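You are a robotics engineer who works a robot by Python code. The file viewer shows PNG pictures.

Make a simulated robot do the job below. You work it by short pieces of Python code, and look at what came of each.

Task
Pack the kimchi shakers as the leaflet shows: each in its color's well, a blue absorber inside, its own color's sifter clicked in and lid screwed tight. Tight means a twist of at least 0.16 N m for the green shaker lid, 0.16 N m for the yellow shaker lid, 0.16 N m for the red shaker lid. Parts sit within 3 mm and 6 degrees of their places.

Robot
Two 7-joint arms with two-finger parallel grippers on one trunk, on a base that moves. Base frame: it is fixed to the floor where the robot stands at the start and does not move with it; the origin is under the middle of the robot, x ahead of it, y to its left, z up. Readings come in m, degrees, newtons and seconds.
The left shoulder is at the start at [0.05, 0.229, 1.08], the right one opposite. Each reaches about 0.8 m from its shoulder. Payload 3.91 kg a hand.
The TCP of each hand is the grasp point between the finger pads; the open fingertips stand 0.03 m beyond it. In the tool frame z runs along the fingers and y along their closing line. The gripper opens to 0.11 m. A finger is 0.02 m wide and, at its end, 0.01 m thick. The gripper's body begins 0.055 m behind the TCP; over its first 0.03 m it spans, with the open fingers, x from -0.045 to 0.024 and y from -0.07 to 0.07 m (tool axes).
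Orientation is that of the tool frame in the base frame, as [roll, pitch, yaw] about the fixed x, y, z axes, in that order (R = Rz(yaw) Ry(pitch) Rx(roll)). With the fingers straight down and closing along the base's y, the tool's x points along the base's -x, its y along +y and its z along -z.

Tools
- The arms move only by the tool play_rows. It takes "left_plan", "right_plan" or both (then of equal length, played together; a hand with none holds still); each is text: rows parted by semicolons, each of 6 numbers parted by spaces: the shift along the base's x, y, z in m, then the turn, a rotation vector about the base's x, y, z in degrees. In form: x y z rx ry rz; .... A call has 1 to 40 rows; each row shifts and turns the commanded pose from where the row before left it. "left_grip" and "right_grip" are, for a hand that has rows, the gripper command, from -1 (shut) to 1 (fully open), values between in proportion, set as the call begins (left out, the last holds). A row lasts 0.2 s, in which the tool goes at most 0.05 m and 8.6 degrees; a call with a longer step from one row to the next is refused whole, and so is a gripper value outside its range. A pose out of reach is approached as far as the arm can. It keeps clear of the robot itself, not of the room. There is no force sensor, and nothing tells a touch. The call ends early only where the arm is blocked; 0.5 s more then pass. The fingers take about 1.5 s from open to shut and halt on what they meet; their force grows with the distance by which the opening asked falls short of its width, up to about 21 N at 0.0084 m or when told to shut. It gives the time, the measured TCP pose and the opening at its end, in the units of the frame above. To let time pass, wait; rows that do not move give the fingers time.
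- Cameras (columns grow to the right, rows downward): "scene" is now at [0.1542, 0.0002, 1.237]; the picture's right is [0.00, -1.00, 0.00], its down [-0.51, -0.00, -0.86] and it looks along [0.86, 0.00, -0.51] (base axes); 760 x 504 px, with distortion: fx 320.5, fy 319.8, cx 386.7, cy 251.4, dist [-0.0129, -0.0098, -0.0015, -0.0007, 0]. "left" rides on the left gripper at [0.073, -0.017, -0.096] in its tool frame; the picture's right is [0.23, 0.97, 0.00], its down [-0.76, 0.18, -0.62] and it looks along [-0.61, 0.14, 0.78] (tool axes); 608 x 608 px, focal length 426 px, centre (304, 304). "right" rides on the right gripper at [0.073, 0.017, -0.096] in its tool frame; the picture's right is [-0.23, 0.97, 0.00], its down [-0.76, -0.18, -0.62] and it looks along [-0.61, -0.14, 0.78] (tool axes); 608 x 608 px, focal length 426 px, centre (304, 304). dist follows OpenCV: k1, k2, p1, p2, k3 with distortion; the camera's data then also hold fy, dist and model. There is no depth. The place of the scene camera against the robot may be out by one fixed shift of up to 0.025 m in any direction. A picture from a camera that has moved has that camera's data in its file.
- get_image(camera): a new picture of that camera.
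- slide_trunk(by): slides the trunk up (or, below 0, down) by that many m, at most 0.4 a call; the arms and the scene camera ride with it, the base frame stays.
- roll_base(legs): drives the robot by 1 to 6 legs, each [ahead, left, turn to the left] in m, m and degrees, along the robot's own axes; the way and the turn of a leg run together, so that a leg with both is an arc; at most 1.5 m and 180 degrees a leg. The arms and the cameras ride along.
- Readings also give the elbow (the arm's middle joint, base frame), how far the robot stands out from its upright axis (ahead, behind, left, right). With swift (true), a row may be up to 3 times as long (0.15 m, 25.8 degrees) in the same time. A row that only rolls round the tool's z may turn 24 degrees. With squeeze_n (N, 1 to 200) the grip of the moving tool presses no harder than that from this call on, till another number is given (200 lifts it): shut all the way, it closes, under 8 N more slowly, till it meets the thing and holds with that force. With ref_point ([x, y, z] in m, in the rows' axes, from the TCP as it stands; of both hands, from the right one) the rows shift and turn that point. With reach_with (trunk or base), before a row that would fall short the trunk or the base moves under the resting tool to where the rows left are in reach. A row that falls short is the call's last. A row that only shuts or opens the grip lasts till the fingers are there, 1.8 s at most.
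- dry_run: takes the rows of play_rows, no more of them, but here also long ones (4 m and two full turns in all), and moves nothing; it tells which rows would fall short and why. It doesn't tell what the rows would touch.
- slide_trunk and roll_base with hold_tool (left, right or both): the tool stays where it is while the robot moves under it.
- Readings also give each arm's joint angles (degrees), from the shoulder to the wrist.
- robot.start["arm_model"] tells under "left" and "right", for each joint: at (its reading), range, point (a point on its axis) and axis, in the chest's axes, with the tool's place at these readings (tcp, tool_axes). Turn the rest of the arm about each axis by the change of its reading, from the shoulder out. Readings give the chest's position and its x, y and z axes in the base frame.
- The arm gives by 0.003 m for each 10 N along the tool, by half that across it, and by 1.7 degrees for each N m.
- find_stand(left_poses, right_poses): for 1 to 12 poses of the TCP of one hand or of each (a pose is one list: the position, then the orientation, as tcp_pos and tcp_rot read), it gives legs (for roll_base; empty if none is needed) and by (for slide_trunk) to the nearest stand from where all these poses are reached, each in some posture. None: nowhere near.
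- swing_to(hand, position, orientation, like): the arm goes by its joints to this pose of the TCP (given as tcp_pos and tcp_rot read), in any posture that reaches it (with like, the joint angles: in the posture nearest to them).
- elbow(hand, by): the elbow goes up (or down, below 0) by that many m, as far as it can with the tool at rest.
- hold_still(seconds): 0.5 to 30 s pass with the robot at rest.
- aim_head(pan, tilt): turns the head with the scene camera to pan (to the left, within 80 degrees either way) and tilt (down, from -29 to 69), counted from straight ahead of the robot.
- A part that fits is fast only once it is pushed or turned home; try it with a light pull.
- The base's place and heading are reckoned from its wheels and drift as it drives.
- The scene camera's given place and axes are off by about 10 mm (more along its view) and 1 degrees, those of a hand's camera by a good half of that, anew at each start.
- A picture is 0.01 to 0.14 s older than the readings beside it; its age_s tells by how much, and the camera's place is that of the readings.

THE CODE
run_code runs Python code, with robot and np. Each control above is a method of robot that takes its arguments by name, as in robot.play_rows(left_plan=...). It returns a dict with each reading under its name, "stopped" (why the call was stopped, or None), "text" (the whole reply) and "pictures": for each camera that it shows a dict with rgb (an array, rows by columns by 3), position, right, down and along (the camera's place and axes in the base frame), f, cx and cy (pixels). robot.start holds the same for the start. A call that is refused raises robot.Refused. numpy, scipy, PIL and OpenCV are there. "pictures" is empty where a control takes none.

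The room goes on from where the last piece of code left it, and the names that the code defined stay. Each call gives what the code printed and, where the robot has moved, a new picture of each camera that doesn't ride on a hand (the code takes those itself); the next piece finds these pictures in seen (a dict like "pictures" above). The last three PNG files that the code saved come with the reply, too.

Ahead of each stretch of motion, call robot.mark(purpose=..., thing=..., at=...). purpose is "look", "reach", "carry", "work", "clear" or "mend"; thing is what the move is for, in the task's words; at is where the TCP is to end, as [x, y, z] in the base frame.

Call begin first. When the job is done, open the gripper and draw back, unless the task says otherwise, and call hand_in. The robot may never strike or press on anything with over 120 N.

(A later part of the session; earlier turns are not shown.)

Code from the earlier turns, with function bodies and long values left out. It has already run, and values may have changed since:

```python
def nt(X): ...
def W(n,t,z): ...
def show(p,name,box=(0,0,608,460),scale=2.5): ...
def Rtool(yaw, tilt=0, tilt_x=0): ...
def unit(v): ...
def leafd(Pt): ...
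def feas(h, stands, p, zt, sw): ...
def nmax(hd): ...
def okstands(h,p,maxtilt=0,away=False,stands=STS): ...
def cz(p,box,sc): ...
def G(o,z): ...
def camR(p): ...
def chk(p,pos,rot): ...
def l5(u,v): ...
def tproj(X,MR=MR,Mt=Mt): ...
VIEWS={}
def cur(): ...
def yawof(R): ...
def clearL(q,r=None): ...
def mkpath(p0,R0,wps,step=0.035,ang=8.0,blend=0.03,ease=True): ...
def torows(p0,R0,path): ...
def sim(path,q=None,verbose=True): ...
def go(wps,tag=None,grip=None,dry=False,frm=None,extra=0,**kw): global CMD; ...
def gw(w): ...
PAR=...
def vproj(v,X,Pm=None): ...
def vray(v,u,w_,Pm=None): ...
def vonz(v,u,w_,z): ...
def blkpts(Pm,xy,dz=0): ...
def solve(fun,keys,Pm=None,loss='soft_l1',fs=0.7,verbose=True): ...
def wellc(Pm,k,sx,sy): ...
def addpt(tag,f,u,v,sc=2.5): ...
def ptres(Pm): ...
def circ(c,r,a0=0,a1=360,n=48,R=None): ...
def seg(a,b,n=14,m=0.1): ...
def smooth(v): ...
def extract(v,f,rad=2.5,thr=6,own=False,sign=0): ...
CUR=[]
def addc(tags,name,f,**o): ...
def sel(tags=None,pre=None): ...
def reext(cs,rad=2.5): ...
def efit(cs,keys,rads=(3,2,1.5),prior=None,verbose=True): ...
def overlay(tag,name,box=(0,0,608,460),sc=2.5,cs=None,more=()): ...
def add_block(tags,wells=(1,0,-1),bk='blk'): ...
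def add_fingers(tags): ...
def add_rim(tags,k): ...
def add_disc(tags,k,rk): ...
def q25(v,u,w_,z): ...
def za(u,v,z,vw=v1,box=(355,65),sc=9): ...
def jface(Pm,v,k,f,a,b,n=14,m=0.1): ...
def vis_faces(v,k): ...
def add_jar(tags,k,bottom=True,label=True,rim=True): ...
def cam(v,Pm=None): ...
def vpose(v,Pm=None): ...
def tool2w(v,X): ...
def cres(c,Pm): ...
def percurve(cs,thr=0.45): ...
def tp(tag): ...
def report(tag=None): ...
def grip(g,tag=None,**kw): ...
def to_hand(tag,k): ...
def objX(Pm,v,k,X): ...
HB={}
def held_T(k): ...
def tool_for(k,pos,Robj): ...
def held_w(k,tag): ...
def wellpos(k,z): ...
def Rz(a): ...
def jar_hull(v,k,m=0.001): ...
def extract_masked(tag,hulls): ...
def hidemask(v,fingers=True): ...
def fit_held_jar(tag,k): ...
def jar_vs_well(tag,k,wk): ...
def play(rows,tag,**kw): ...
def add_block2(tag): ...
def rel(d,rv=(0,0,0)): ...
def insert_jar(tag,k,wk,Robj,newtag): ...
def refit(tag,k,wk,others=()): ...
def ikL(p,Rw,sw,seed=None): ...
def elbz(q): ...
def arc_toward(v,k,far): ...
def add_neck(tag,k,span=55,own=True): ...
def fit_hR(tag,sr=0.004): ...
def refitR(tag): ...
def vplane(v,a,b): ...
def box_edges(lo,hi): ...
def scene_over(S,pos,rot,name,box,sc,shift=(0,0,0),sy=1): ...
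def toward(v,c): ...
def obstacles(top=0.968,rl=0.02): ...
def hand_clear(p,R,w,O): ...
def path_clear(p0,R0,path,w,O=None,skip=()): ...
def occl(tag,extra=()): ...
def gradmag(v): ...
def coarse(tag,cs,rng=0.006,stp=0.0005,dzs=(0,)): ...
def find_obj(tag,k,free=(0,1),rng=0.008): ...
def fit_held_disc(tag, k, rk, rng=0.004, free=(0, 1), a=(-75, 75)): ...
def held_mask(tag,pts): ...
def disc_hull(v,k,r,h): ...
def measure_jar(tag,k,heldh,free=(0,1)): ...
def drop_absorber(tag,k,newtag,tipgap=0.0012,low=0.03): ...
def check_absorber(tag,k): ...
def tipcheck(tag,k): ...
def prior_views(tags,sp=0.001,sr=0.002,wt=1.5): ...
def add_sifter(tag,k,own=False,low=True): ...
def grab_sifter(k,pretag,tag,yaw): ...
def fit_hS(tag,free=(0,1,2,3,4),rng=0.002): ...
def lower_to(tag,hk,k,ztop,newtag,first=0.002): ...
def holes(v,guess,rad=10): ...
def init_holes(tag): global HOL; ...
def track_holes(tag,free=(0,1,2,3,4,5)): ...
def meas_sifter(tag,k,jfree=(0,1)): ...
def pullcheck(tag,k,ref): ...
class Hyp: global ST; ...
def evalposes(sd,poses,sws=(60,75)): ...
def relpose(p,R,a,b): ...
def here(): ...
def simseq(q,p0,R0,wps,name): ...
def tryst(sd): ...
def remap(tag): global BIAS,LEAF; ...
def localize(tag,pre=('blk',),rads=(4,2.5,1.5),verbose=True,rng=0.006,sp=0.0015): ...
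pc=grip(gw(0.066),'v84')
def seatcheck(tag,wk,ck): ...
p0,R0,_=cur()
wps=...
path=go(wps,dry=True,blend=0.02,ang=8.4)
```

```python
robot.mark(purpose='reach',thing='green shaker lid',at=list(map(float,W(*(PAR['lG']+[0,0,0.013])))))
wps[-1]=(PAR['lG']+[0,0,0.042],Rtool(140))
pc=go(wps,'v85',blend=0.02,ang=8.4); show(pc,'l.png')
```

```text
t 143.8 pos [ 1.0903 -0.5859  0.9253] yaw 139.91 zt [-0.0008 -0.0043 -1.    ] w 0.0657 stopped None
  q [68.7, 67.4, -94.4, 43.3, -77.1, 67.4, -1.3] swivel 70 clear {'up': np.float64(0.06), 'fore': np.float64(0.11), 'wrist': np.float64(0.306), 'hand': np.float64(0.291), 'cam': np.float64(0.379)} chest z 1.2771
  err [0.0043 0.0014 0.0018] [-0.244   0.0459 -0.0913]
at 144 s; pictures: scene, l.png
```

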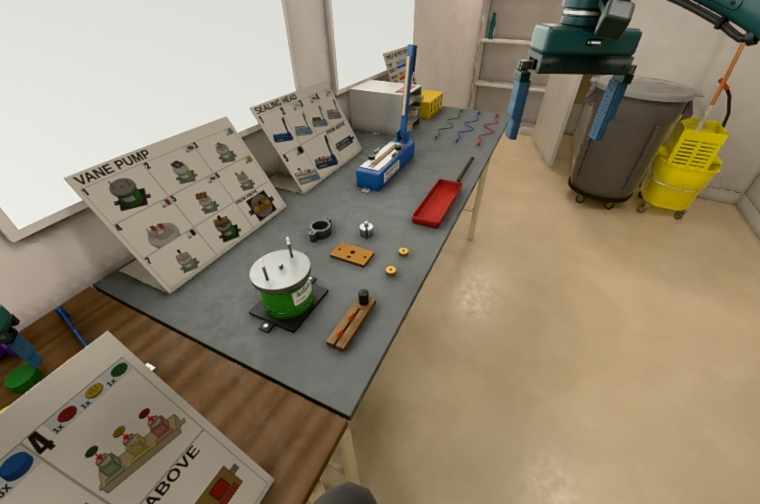

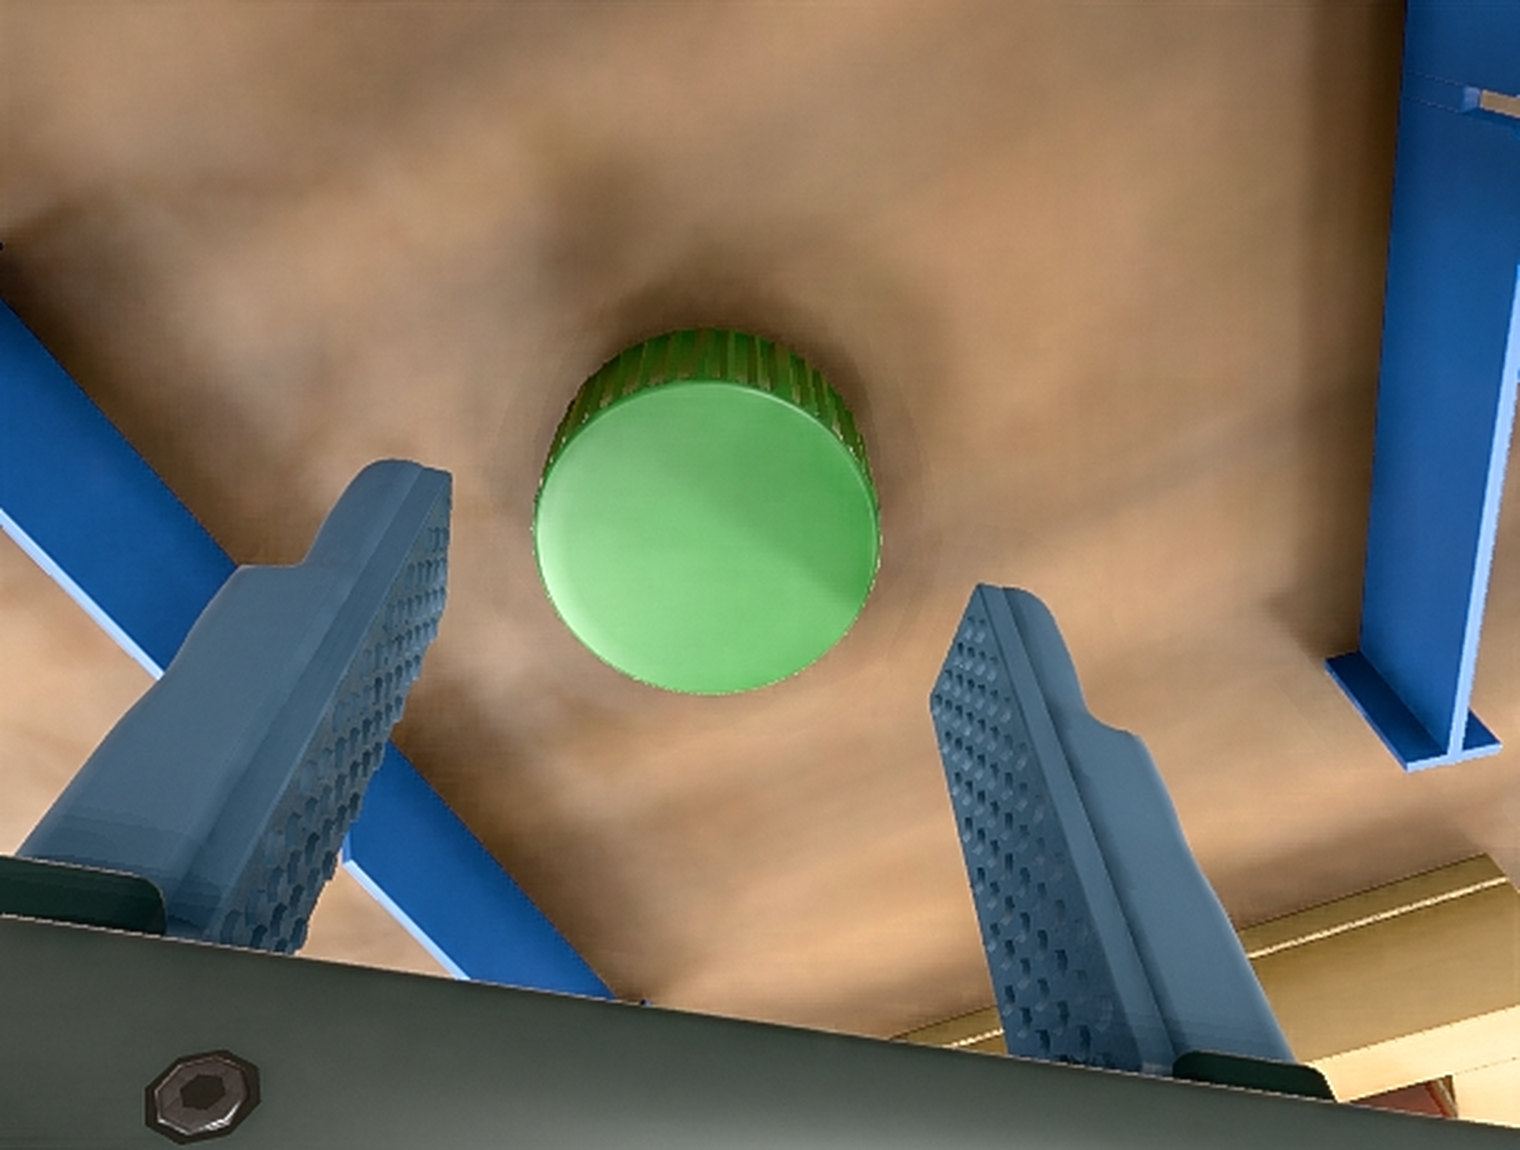

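```python
print([(c['tag'],c['name']) for c in CUR if c['name'][:2] in ('lG','lY','lR')])
PAR['lh']=np.array([0.0215]); PAR['rLb']=np.array([0.0247])
def add_lid(tag,k,own=False):
    addc(tag,k+'_t',lambda Pm,v:circ(Pm[k][:3],Pm['rL'][0],n=72),own=own); a=toward(VIEWS[tag],PAR[k])
    addc(tag,k+'_low',lambda Pm,v:circ(Pm[k][:3]-[0,0,Pm['lh'][0]],Pm['rLb'][0],a-55,a+55,30),own=own)
v=VIEWS['v85']; PAR['lG2']=PAR['lG'].copy(); add_lid('v85','lG2')
cs=sel(['v85'],pre=['lG2_t']); d,sc,n=coarse('v85',cs,0.007); PAR['lG2']+=d
efit(cs,{'lG2':None}); cs=sel(['v85'],pre=['lG2_']); efit(cs,{'lG2':None,'lh':None}); percurve(cs,0.3)
p,R=tp('v85'); print('lid in tool',R.inv().apply(PAR['lG2']-p))
overlay('v85','l.png',(200,120,365,290),8)
```

```text
[('v0', 'lY_t'), ('v1', 'lY_t'), ('v0', 'lG_t'), ('v1', 'lG_t'), ('v1', 'lR_t'), ('v2', 'lR_t'), ('v2', 'lY_t'), ('v8', 'lY_t'), ('v8', 'lG_t'), ('v26', 'lY_t'), ('v26', 'lG_t'), ('v27', 'lY_t'), ('v27', 'lG_t'), ('v35', 'lY_t')]
rms 0.326 n 70
   lG2 [ 1.0886 -0.5846  0.8797] +- [0.0001 0.0001 0.0001]
rms 0.367 n 96
   lG2 [ 1.0885 -0.5845  0.8796] +- [0.0001 0.0001 0.0001]
   lh [0.0228] +- [0.0003]
    v85 lG2_t 70 mean 0.02 rms 0.32
    v85 lG2_low 26 mean 0.13 rms 0.46
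lid in tool [-0.0023 -0.0001  0.0457]
at 144 s; pictures: l.png
```

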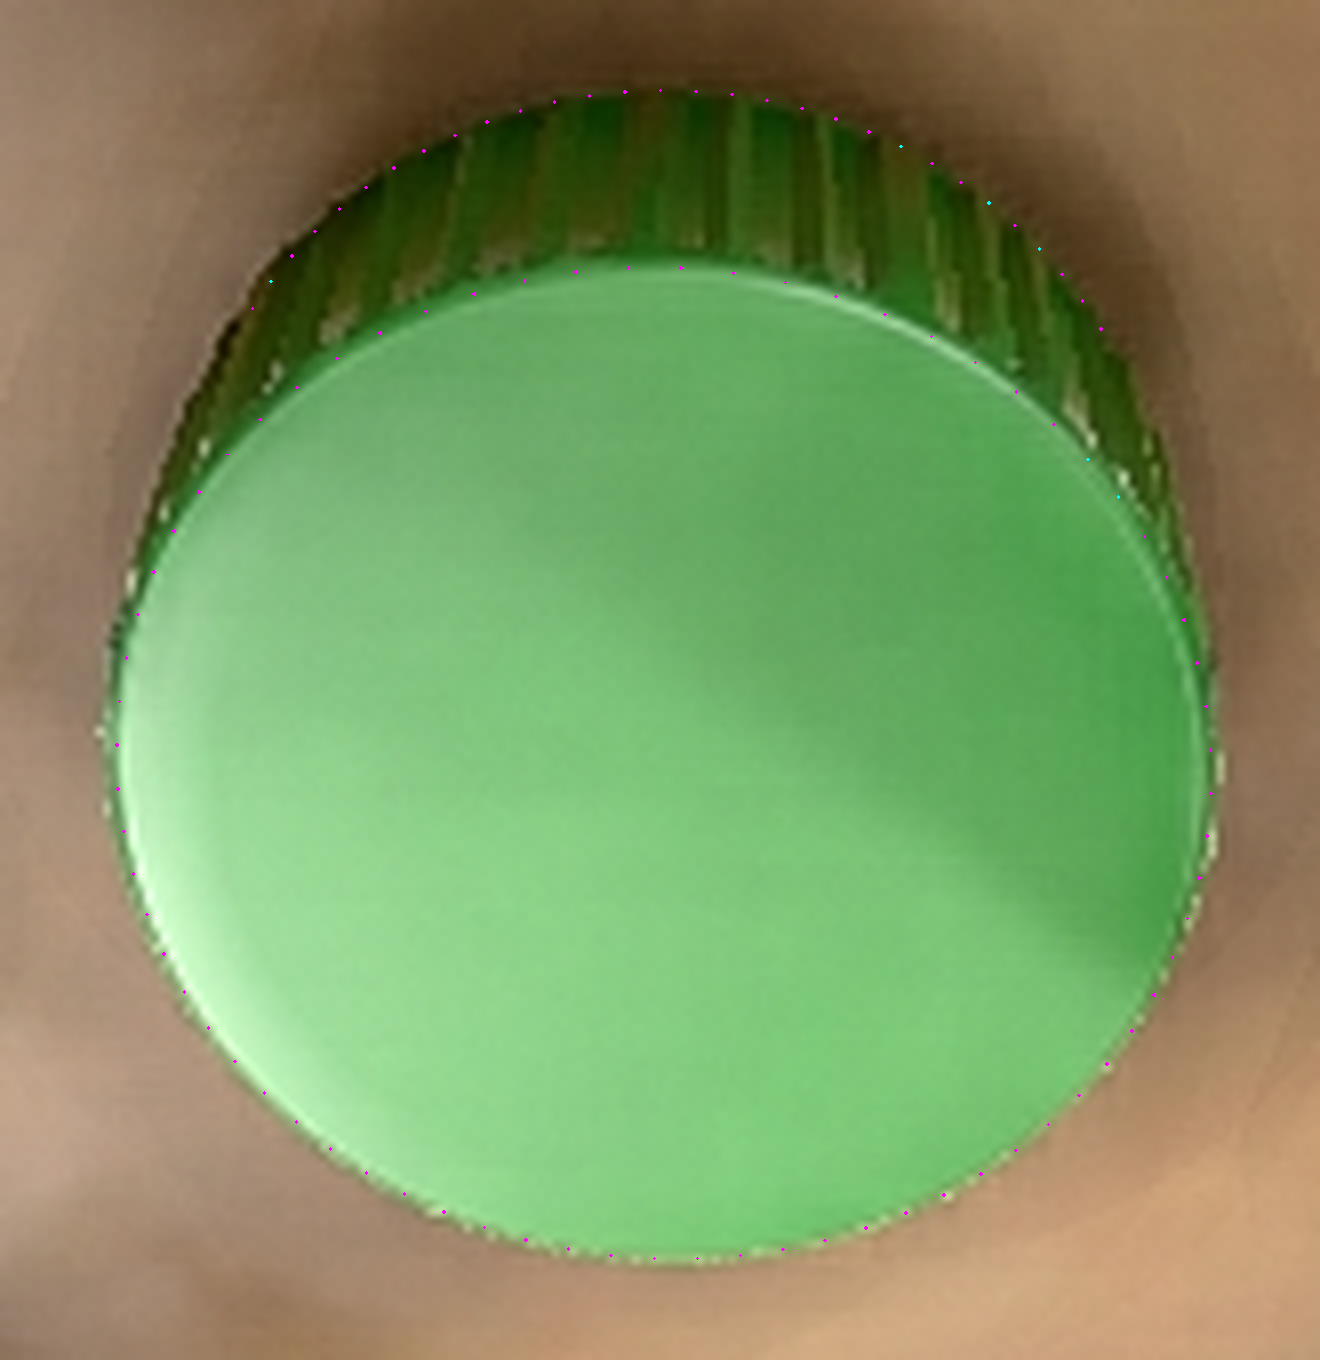

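```python
PAR['rL'][0]=0.0244; efit(cs,{'lG2':None,'lh':None})
p,R=tp('v85'); d=PAR['lG2']+[0,0,0.0135]-p; print(d)
rv=(Rtool(140)*R.inv()).as_rotvec(degrees=True); rv[2]=0
pc=play([rel([d[0],d[1],d[2]*0.35],rv),rel([0,0,d[2]*0.42]),rel([0,0,d[2]*0.23])],'v86'); show(pc,'l.png')
add_lid('v86','lG2'); cs=sel(['v86'],pre=['lG2_']); dd,sc,n=coarse('v86',cs,0.003); PAR['lG2']+=dd; efit(cs,{'lG2':None,'lh':None})
p,R=tp('v86'); print('lid in tool',R.inv().apply(PAR['lG2']-p))
```

```text
rms 0.371 n 97
   lG2 [ 1.0889 -0.5847  0.8803] +- [0.0001 0.0001 0.0001]
   lh [0.0222] +- [0.0003]
[-0.0014  0.0012 -0.0315]
t 144.8 pos [ 1.088  -0.5853  0.8918] yaw 139.84 zt [ 0.0041  0.0045 -1.    ] w 0.0657 stopped None
  q [66.9, 64.1, -99.6, 39.0, -72.0, 63.3, -3.4] swivel 64 clear {'up': np.float64(0.05), 'fore': np.float64(0.099), 'wrist': np.float64(0.305), 'hand': np.float64(0.3), 'cam': np.float64(0.383)} chest z 1.2742
rms 0.436 n 98
   lG2 [ 1.0886 -0.5858  0.8789] +- [0.0001 0.0001 0.0001]
   lh [0.0221] +- [0.0002]
lid in tool [0.0007 0.0001 0.0129]
at 145 s; pictures: scene, l.png
```

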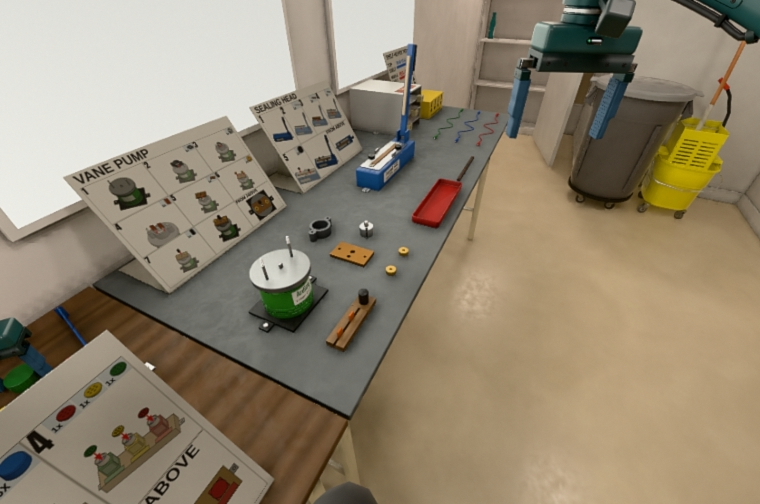

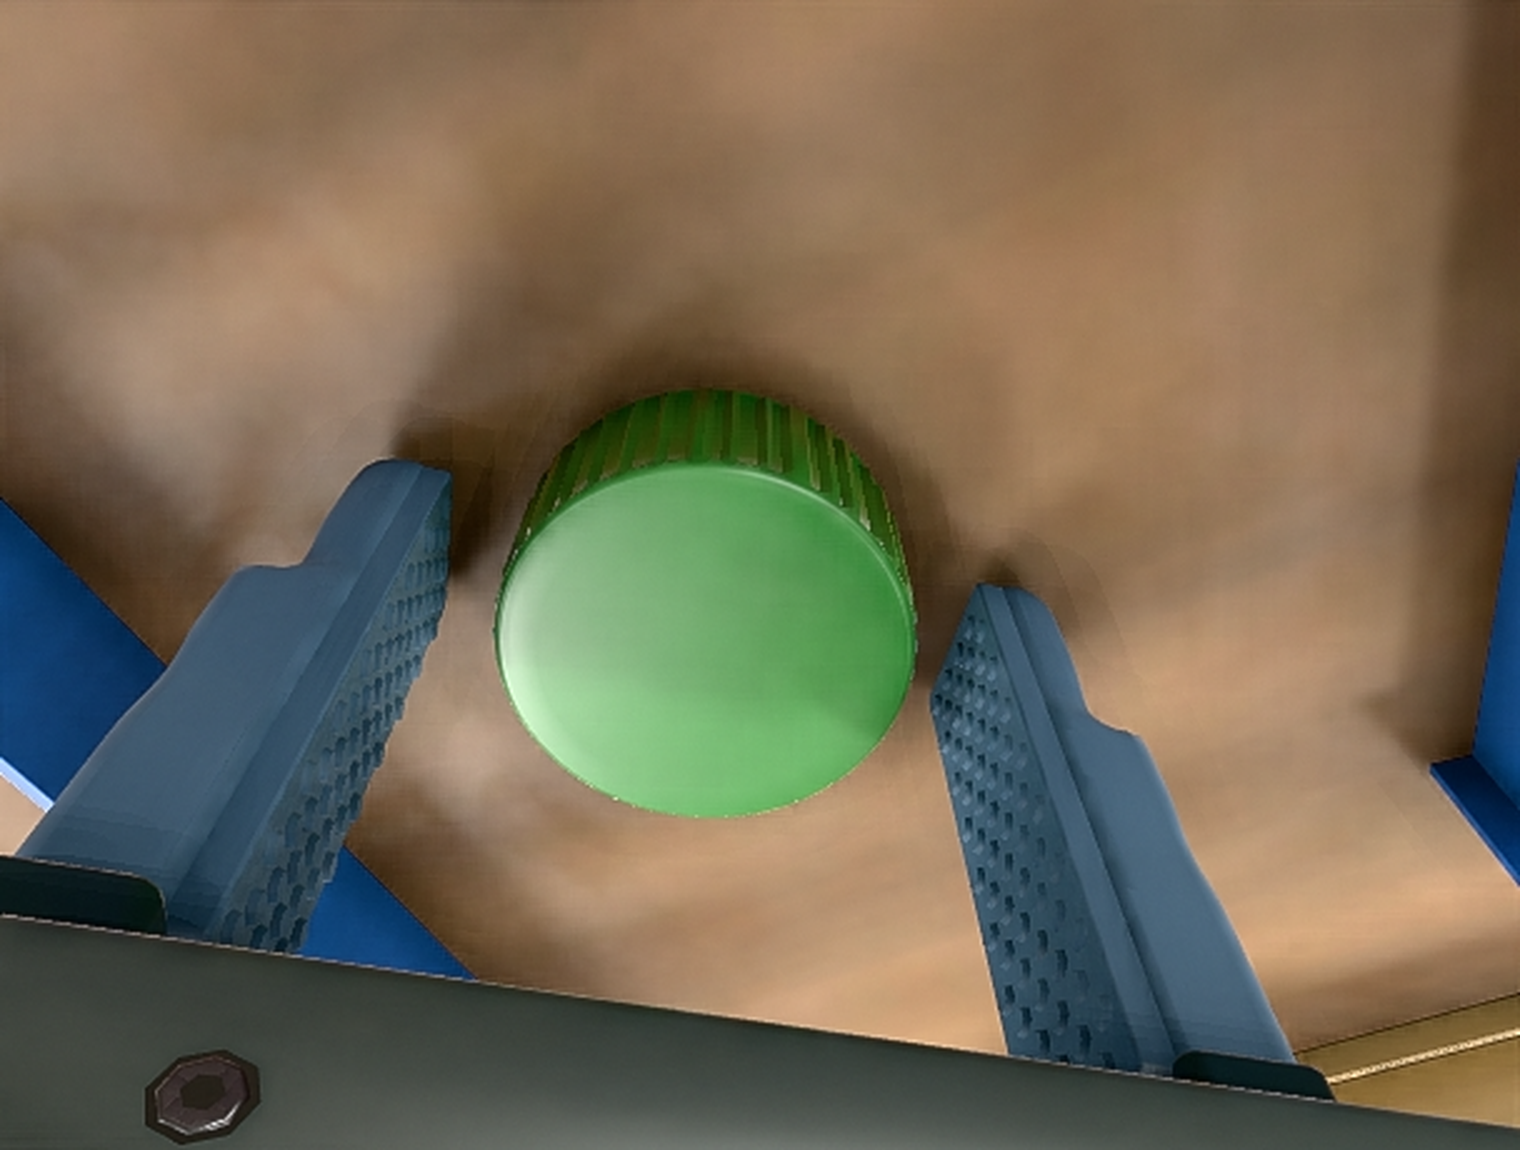

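```python
PAR['rL'][0]=0.0242; efit(cs,{'lG2':None,'lh':None}); p,R=tp('v86'); x=R.inv().apply(PAR['lG2']-p); print(x)
d=R.apply([x[0],0,0]); rv=(Rtool(140)*R.inv()).as_rotvec(degrees=True); rv[2]=0
play([rel([d[0],d[1],0],rv)],'v87')
pc=grip(-1,'v88',squeeze_n=200)
def fit_hL(tag,free=(0,1,2),rng=0.002,low=True,lh=False):
    for nm,(a0,a1_) in (('n',(180-58,180+58)),('f',(-55,55))):
        addc(tag,'hL_'+nm,lambda Pm,v,a0=a0,a1_=a1_:objX(Pm,v,'hL',circ([0,0,0],Pm['rL'][0],a0,a1_,40)),own=True)
    if low: addc(tag,'hL_low',lambda Pm,v:objX(Pm,v,'hL',circ([0,0,-Pm['lh'][0]],Pm['rLb'][0],180-45,180+45,30)),own=True)
    cs=sel([tag],pre=['hL_']); d,sc,n=coarse(tag,cs,rng,stp=0.0002); PAR['hL'][:3]+=tp(tag)[1].inv().apply(d)
    keys={'hL':list(free)}
    if lh: keys['lh']=None
    efit(cs,keys,rads=(2.5,1.5)); percurve(cs,0.5)
p,R=tp('v88'); HB['hL']=(R.inv()*Rz(140)).as_matrix(); PAR['hL']=np.r_[0,0,x[2],0,0,0]
fit_hL('v88',lh=True); overlay('v88','l.png',(180,140,390,340),6.5); print(R.as_matrix()[:,2])
```

```text
rms 0.422 n 97
   lG2 [ 1.089  -0.586   0.8797] +- [0.0001 0.0001 0.0001]
   lh [0.0214] +- [0.0002]
[0.0012 0.     0.0121]
t 145.3 pos [ 1.0903 -0.5858  0.8917] yaw 139.82 zt [-0.0024  0.0009 -1.    ] w 0.0657 stopped None
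  q [66.6, 63.4, -99.1, 37.1, -71.0, 64.0, -4.8] swivel 64 clear {'up': np.float64(0.048), 'fore': np.float64(0.098), 'wrist': np.float64(0.308), 'hand': np.float64(0.302), 'cam': np.float64(0.386)} chest z 1.2741
t 146.4 pos [ 1.0902 -0.5857  0.8916] yaw 139.83 zt [-0.0027  0.0008 -1.    ] w 0.048 stopped None
  q [66.6, 63.3, -99.1, 37.1, -71.0, 64.0, -4.8] swivel 64 clear {'up': np.float64(0.048), 'fore': np.float64(0.098), 'wrist': np.float64(0.308), 'hand': np.float64(0.302), 'cam': np.float64(0.386)} chest z 1.2741
rms 0.480 n 110
   hL [-0.0002  0.0001  0.0121  0.      0.      0.    ] +- [0.0001 0.     0.0001]
   lh [0.0216] +- [0.0002]
    v88 hL_n 40 mean 0.38 rms 0.71
[-0.0027  0.0008 -1.    ]
at 146 s; pictures: scene, l.png
```

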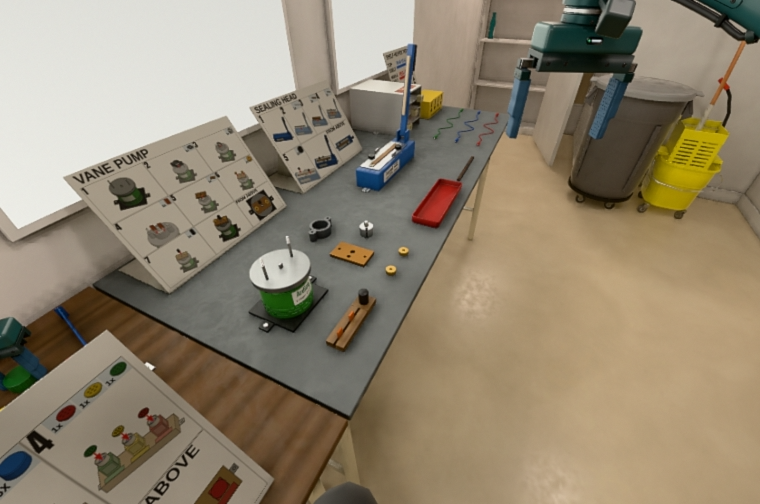

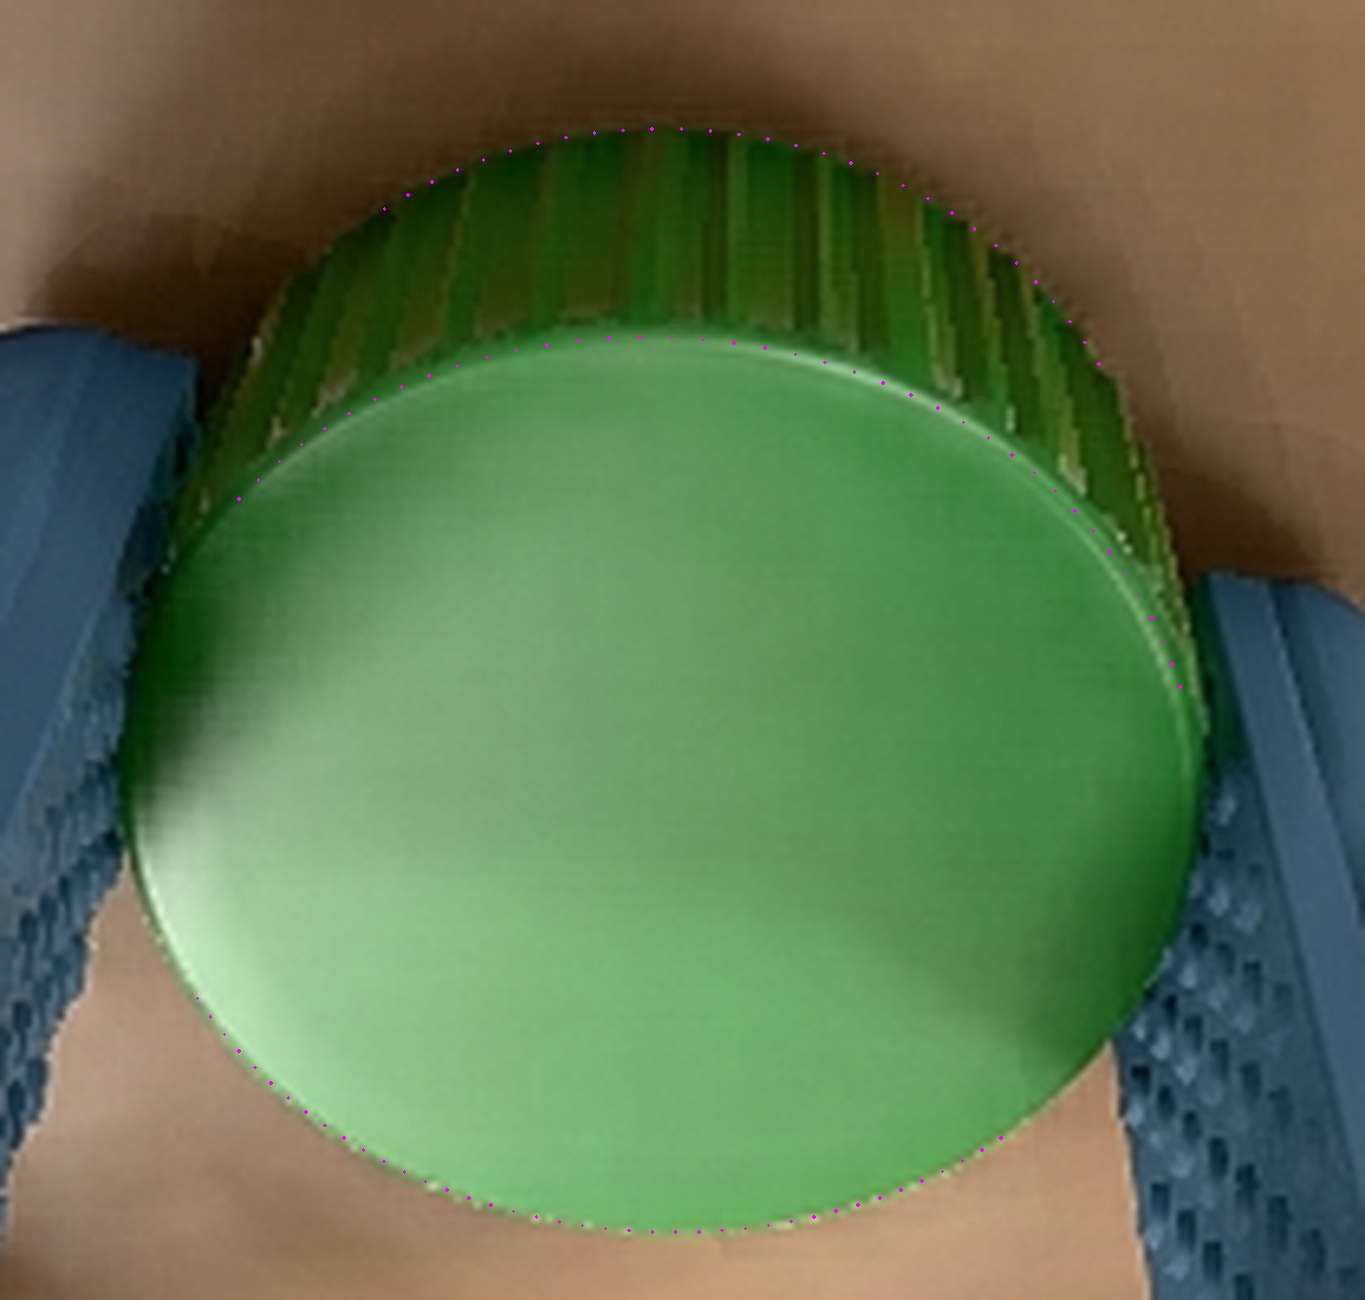

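```python
def lidcarry(wk,y0,yw,dry=True,tag=None,mid=None):
    p0,R0,_=cur(); ph,Rh=tool_for('hL',PAR[wk][:3]+[0,0,0.005+0.005+PAR['lh'][0]],Rz(yw))
    u=unit((ph-p0)*[1,1,0])
    wps=[(p0+[0,0,0.035]+u*0.004,Rtool(y0+8)),((p0+ph)/2*[1,1,0]+[0,0,1.015],Rtool(y0+(yw-y0)*0.55)),(ph-u*0.012+[0,0,0.018],Rtool(yw-8)),(ph,Rh)]
    if dry:
        path=go(wps,dry=True,blend=0.02,ang=8.4); path_clear(p0,R0,path,0.05,obstacles(0.976,0.025)); print(ph,Rh.as_matrix()[:,2]); return path
    return go(wps,tag,blend=0.02,ang=8.4)
path=lidcarry('wG',140,275)
print(np.array([p for p,R in path]).round(3)[-8:])
for txt_ in ('0 0 -0.0005 0 0 -22','0.0005 0 -0.0003 0 0 -22','0 0 0 0 0 -22'):
    print(txt_,robot.dry_run(left_plan=txt_)['text'])
```

```text
sim: rows 18 worst (np.float64(0.056), 'up', 0) q [  83.  116. -100.  115.  -94.   74.  160.] swivel 78
every row is in reach
hand clearance {'leaf': 0.114, 'rib': 0.166, 'wG': 0.006, 'wY': 0.045, 'wR': 0.106, 'blk': 0.086}
[ 0.9053 -0.4518  1.0117] [ 0.0014 -0.0025 -1.    ]
[[ 0.983 -0.508  1.018]
 [ 0.97  -0.499  1.02 ]
 [ 0.958 -0.49   1.022]
 [ 0.945 -0.481  1.024]
 [ 0.933 -0.472  1.027]
 [ 0.92  -0.463  1.028]
 [ 0.909 -0.455  1.019]
 [ 0.905 -0.452  1.012]]
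0 0 -0.0005 0 0 -22 every row is in reach
0.0005 0 -0.0003 0 0 -22 every row is in reach
0 0 0 0 0 -22 every row is in reach
at 146 s; pictures: scene
```

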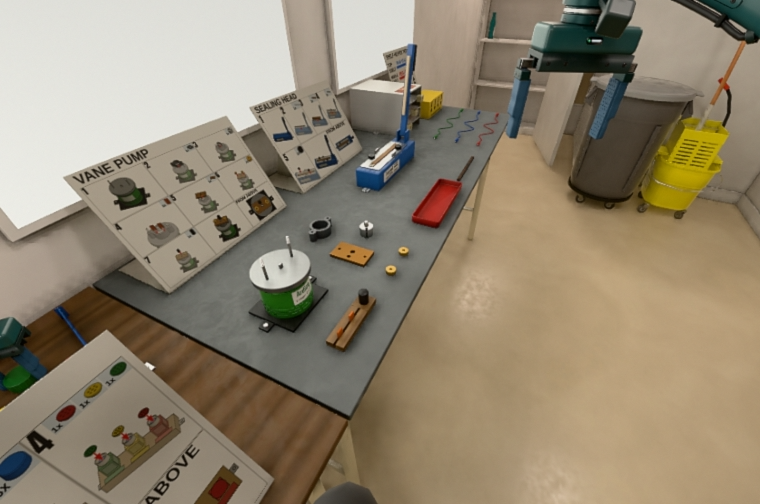

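```python
robot.mark(purpose='carry',thing='green shaker lid',at=list(map(float,W(*(PAR['wG'][:3]+[0,0,0.024])))))
pc=lidcarry('wG',140,278,dry=False,tag='v89'); show(pc,'l.png')
```

```text
t 150.4 pos [ 0.9022 -0.4505  1.0137] yaw -82.06 zt [ 0.0042  0.0021 -1.    ] w 0.048 stopped None
  q [83.6, 116.2, -100.2, 116.1, -95.0, 74.4, 163.6] swivel 79 clear {'up': np.float64(0.099), 'fore': np.float64(0.102), 'wrist': np.float64(0.117), 'hand': np.float64(0.095), 'cam': np.float64(0.108)} chest z 1.2753
  err [-0.0031  0.0013  0.0019] [ 0.2567 -0.1539  0.1089]
at 150 s; pictures: scene, l.png
```

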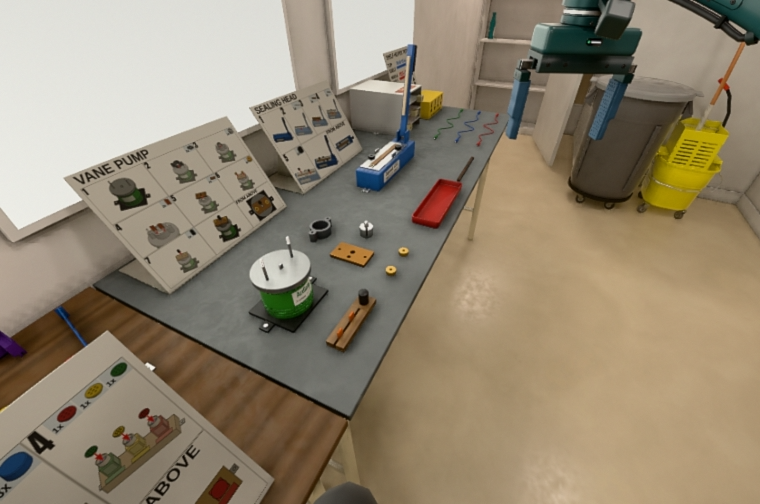

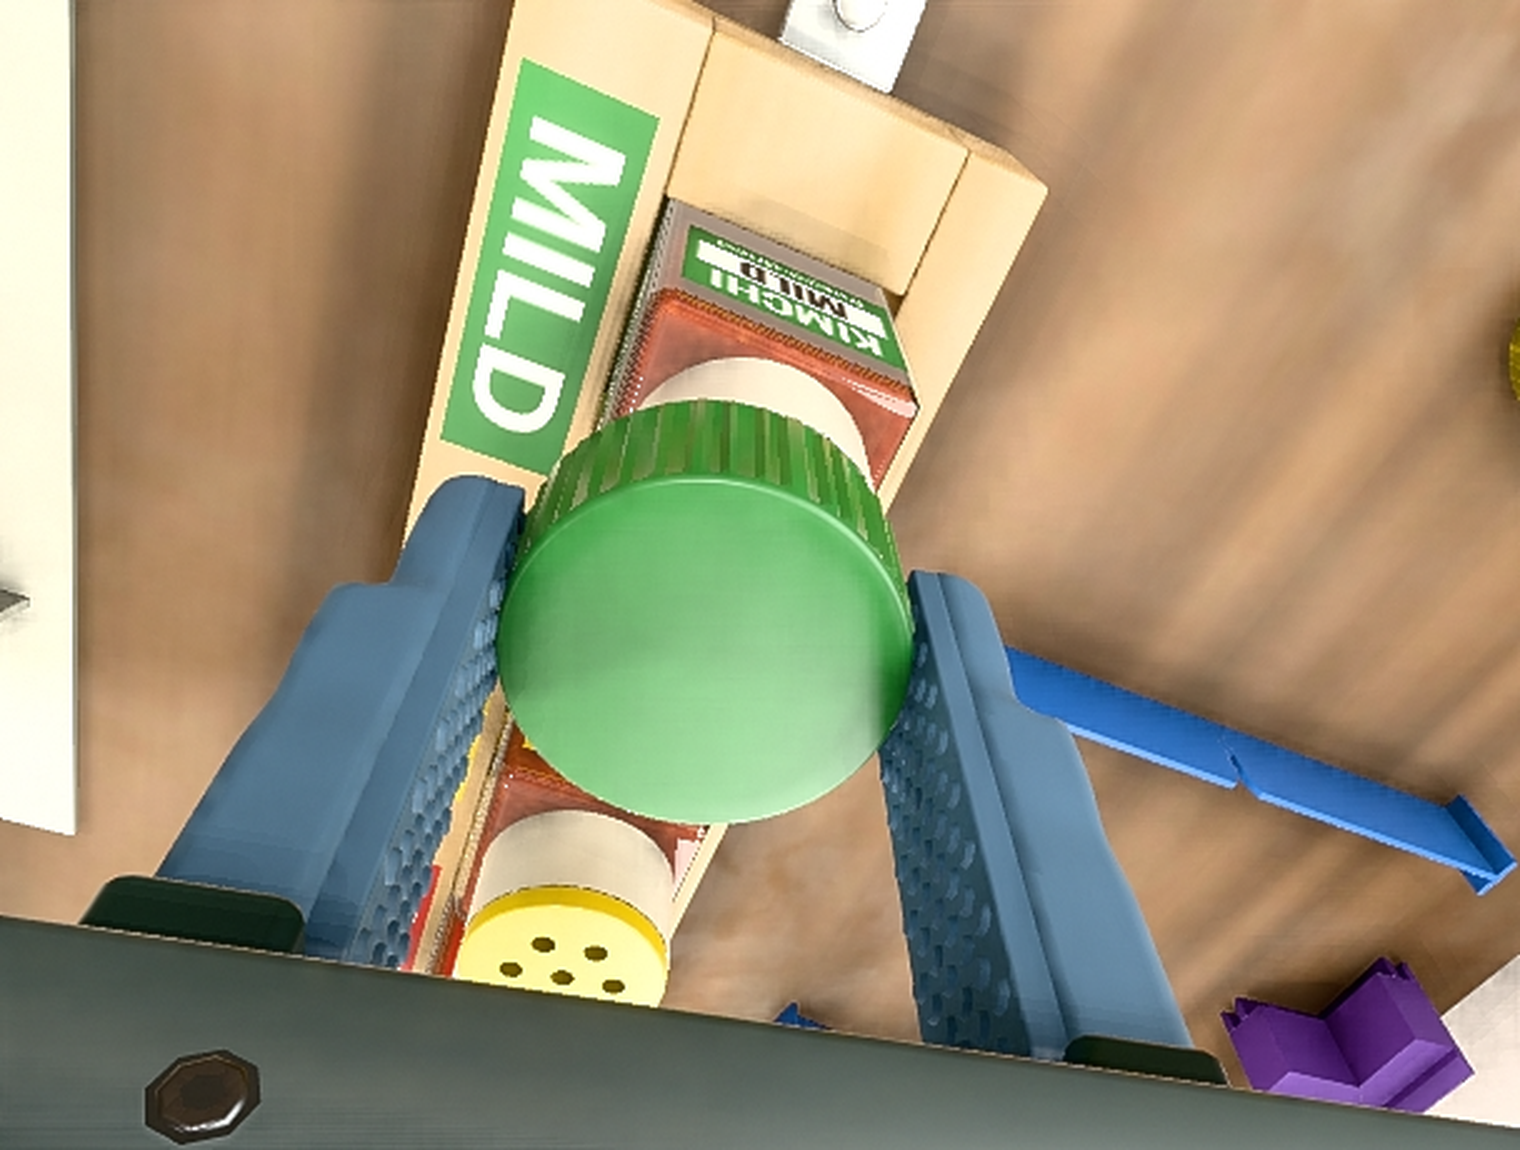

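```python
def meas_lid(tag,k,fit=True,neck=True):
    v=VIEWS[tag]
    if fit: fit_hL(tag,rng=0.0006)
    hh=disc_hull(v,'hL',.025,PAR['lh'][0]); occl(tag,hh); add_block2(tag); localize(tag,sp=0.003)
    if neck:
        extract_masked(tag,hh); add_neck(tag,k,50,own=False); CUR[:]=[c for c in CUR if not(c['tag']==tag and c['name']==k+'_fl')]
        find_obj(tag,k,(0,1),rng=0.002)
    hp,hR=held_w('hL',tag); print('lid top - rim',hp-PAR[k][:3],'tilt',hR.as_euler('xyz',degrees=True)[:2] ,'axis',hR.apply([0,0,1]),'tcp z %.4f'%tp(tag)[0][2])
BIAS=np.zeros(3); print(PAR['wG'])
meas_lid('v89','wG'); overlay('v89','l.png',(140,0,440,340),4)
```

```text
[ 0.9055 -0.452   0.968   0.      0.     -0.0101]
rms 0.500 n 106
   hL [0.0003 0.     0.0114 0.     0.     0.    ] +- [0.0001 0.0001 0.0001]
    v89 hL_low 29 mean -0.57 rms 0.67
rms 0.162 n 128
   d_v89 [-0.0012 -0.0022  0.0002  0.0001 -0.0001 -0.0008] +- [0.0001 0.0001 0.0001 0.0004 0.0004 0.0003]
rms 0.098 n 19
   wG [ 0.9057 -0.4521  0.968   0.      0.     -0.0101] +- [0. 0.]
lid top - rim [-0.0046 -0.0002  0.0345] tilt [0.1927 0.2357] axis [-0.0028 -0.0045  1.    ] tcp z 1.0139
at 150 s; pictures: l.png
```

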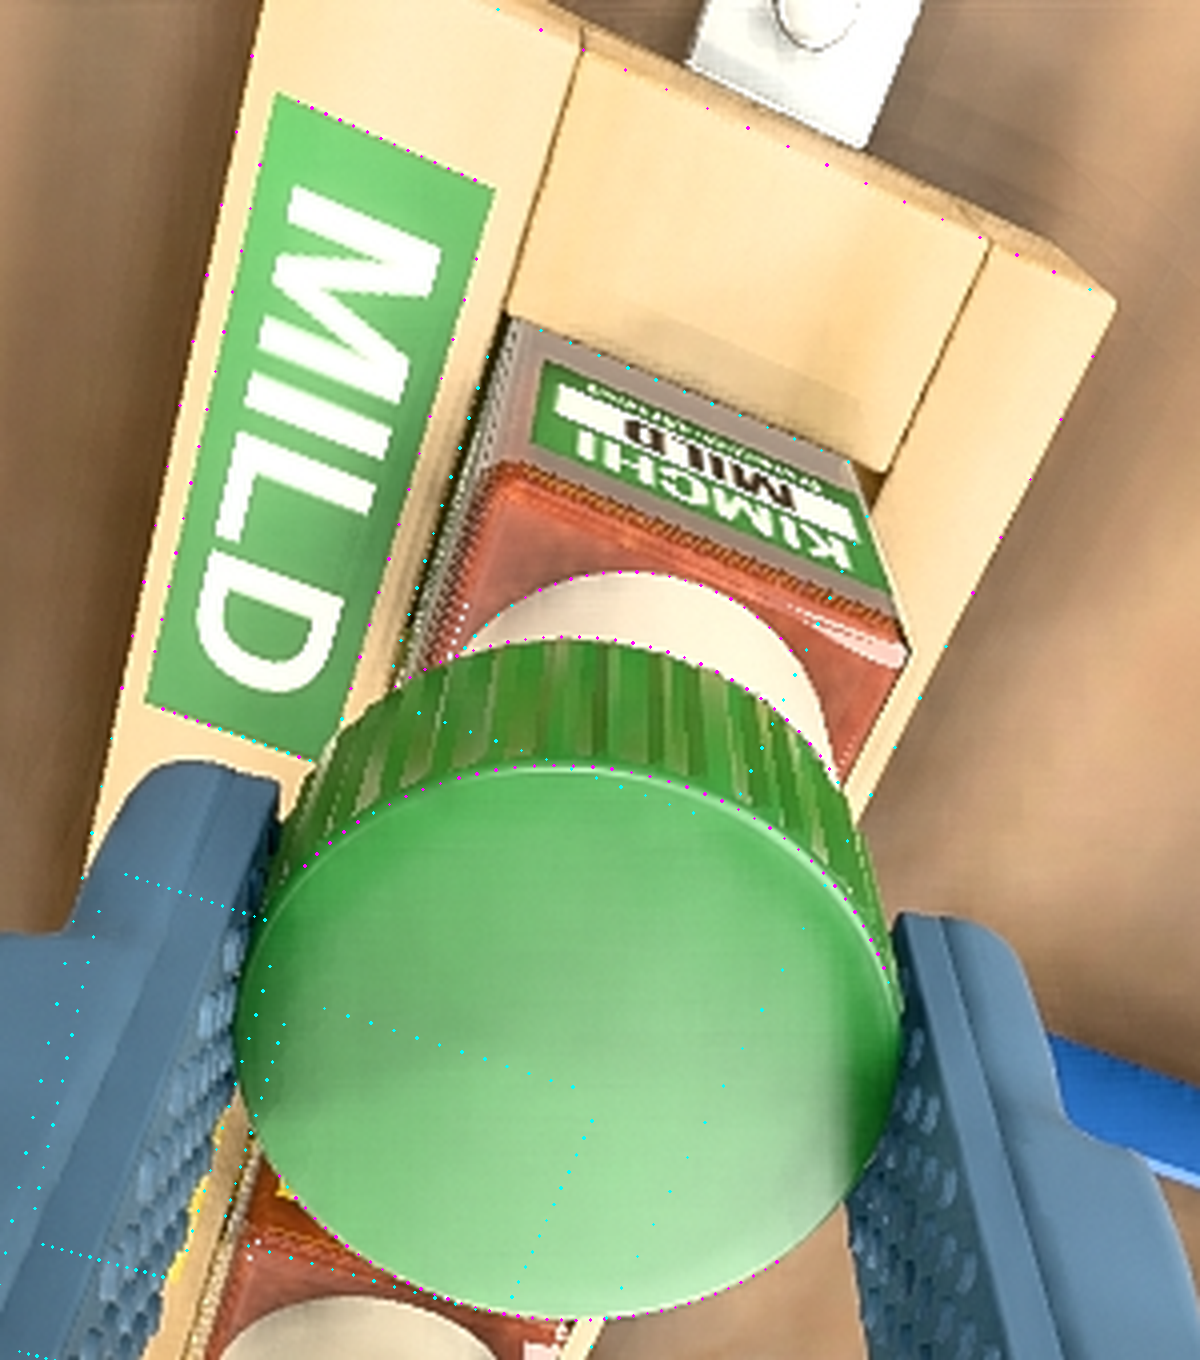

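```python
PAR['hL'][:3]=[0.0,0.0,0.0118]; BIAS=PAR['d_v89'][:3].copy()
hp,hR=held_w('hL','v89'); d=PAR['wG'][:3]+[0,0,0.005+0.0022+0.0216]-hp; print(d)
ax=tp('v89')[1].apply([0,0,-1]); rv=np.degrees(np.cross(ax,[0,0,1])); print(rv)
pc=play([rel([d[0]*0.75,d[1]*0.75,d[2]*0.4],rv),rel([d[0]*0.25,d[1]*0.25,d[2]*0.6])],'v90')
meas_lid('v90','wG',fit=False); show(pc,'l.png',(140,0,440,340),4)
```

```text
[ 0.0046  0.0005 -0.0053]
[-0.1239  0.243   0.    ]
t 151.2 pos [ 0.9064 -0.45    1.0076] yaw -82.02 zt [-0.0055 -0.0027 -1.    ] w 0.048 stopped None
  q [83.4, 115.6, -100.9, 114.3, -94.3, 73.5, 162.2] swivel 78 clear {'up': np.float64(0.098), 'fore': np.float64(0.102), 'wrist': np.float64(0.123), 'hand': np.float64(0.102), 'cam': np.float64(0.114)} chest z 1.2753
rms 0.193 n 127
   d_v90 [ 0.0003 -0.0013  0.0018  0.     -0.0001 -0.0013] +- [0.0001 0.0001 0.0001 0.0004 0.0004 0.0004]
rms 0.069 n 14
   wG [ 0.9058 -0.4521  0.968   0.      0.     -0.0101] +- [0.0001 0.    ]
lid top - rim [0.0008 0.0008 0.0296] tilt [-0.3928  0.0405] axis [0.0069 0.0003 1.    ] tcp z 1.0094
at 151 s; pictures: scene, l.png
```

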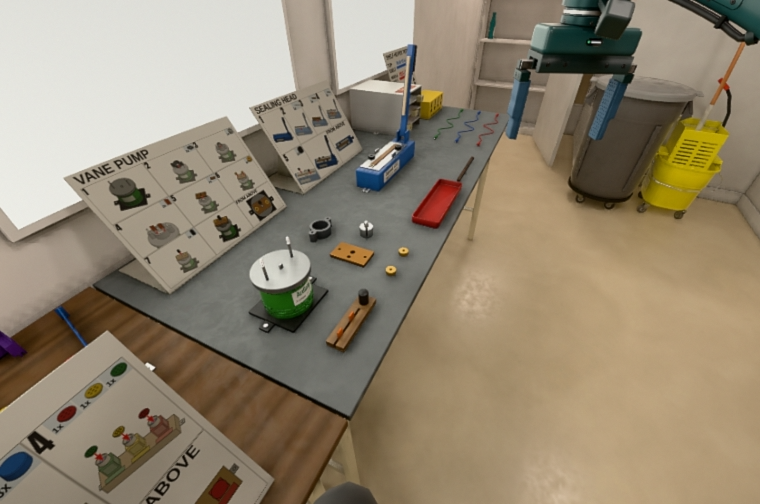

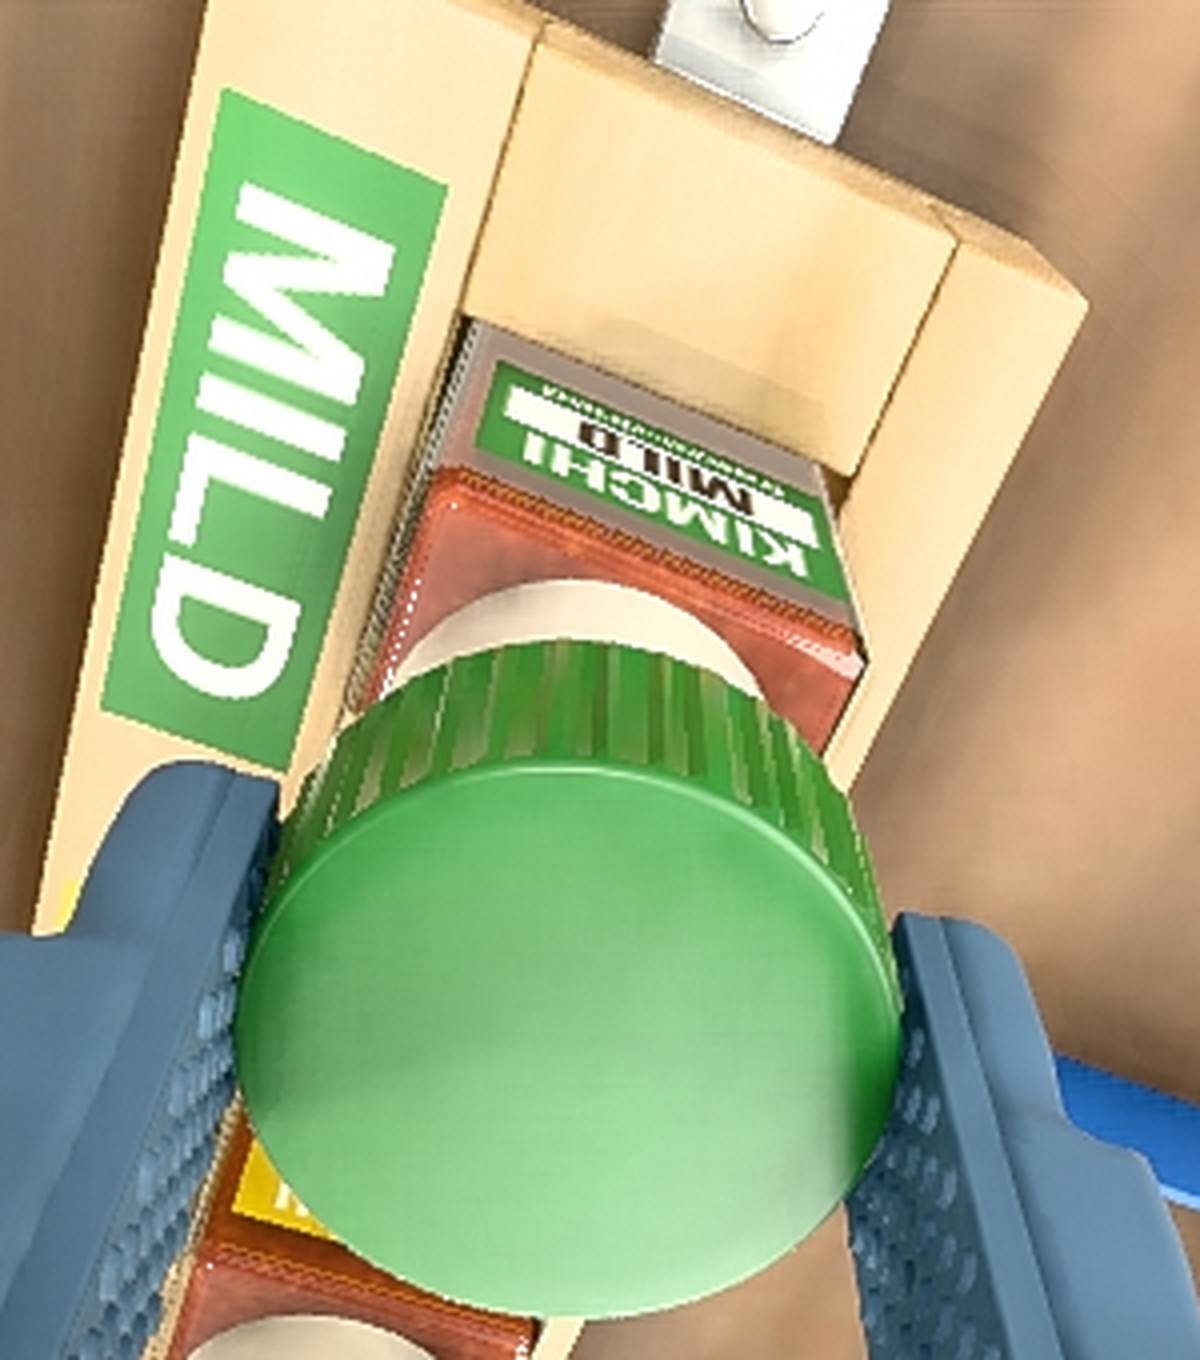

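```python
BIAS=PAR['d_v90'][:3].copy(); z0=tp('v90')[0][2]
pc=play([rel([-0.0006,-0.0007,-0.002],(0,-0.15,0)),rel([0,0,-0.004]),rel([0,0,-0.004])],'v91')
meas_lid('v91','wG',fit=False); print('went down',z0-tp('v91')[0][2]); show(pc,'l.png',(140,0,440,340),4)
```

```text
t 152.1 pos [ 0.9064 -0.4508  0.9979] yaw -82.13 zt [-0.0039 -0.0016 -1.    ] w 0.048 stopped None
  q [82.8, 114.8, -102.6, 113.9, -95.0, 71.4, 162.8] swivel 76 clear {'up': np.float64(0.098), 'fore': np.float64(0.1), 'wrist': np.float64(0.122), 'hand': np.float64(0.101), 'cam': np.float64(0.114)} chest z 1.2753
rms 0.153 n 119
   d_v91 [-0.0006 -0.0017  0.0005  0.0001 -0.     -0.0008] +- [0.     0.     0.0001 0.0004 0.0004 0.0003]
Traceback (most recent call last):
  File "code133", line 3, in <module>
    meas_lid('v91','wG',fit=False); print('went down',z0-tp('v91')[0][2]); show(pc,'l.png',(140,0,440,340),4)
    ~~~~~~~~^^^^^^^^^^^^^^^^^^^^^^
  File "code131", line 7, in meas_lid
    find_obj(tag,k,(0,1),rng=0.002)
    ~~~~~~~~^^^^^^^^^^^^^^^^^^^^^^^
  File "code58", line 25, in find_obj
    cs=sel([tag],pre=[k+'_']); d,sc,n=coarse(tag,cs,rng); PAR[k][:3]+=d; efit(cs,{k:list(free)},rads=(3,2,1.5))
                                                          ^^^^^^^^^^^^^
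numpy._core._exceptions._UFuncOutputCastingError: Cannot cast ufunc 'add' output from dtype('O') to dtype('float64') with casting rule 'same_kind'
at 152 s; pictures: scene
```

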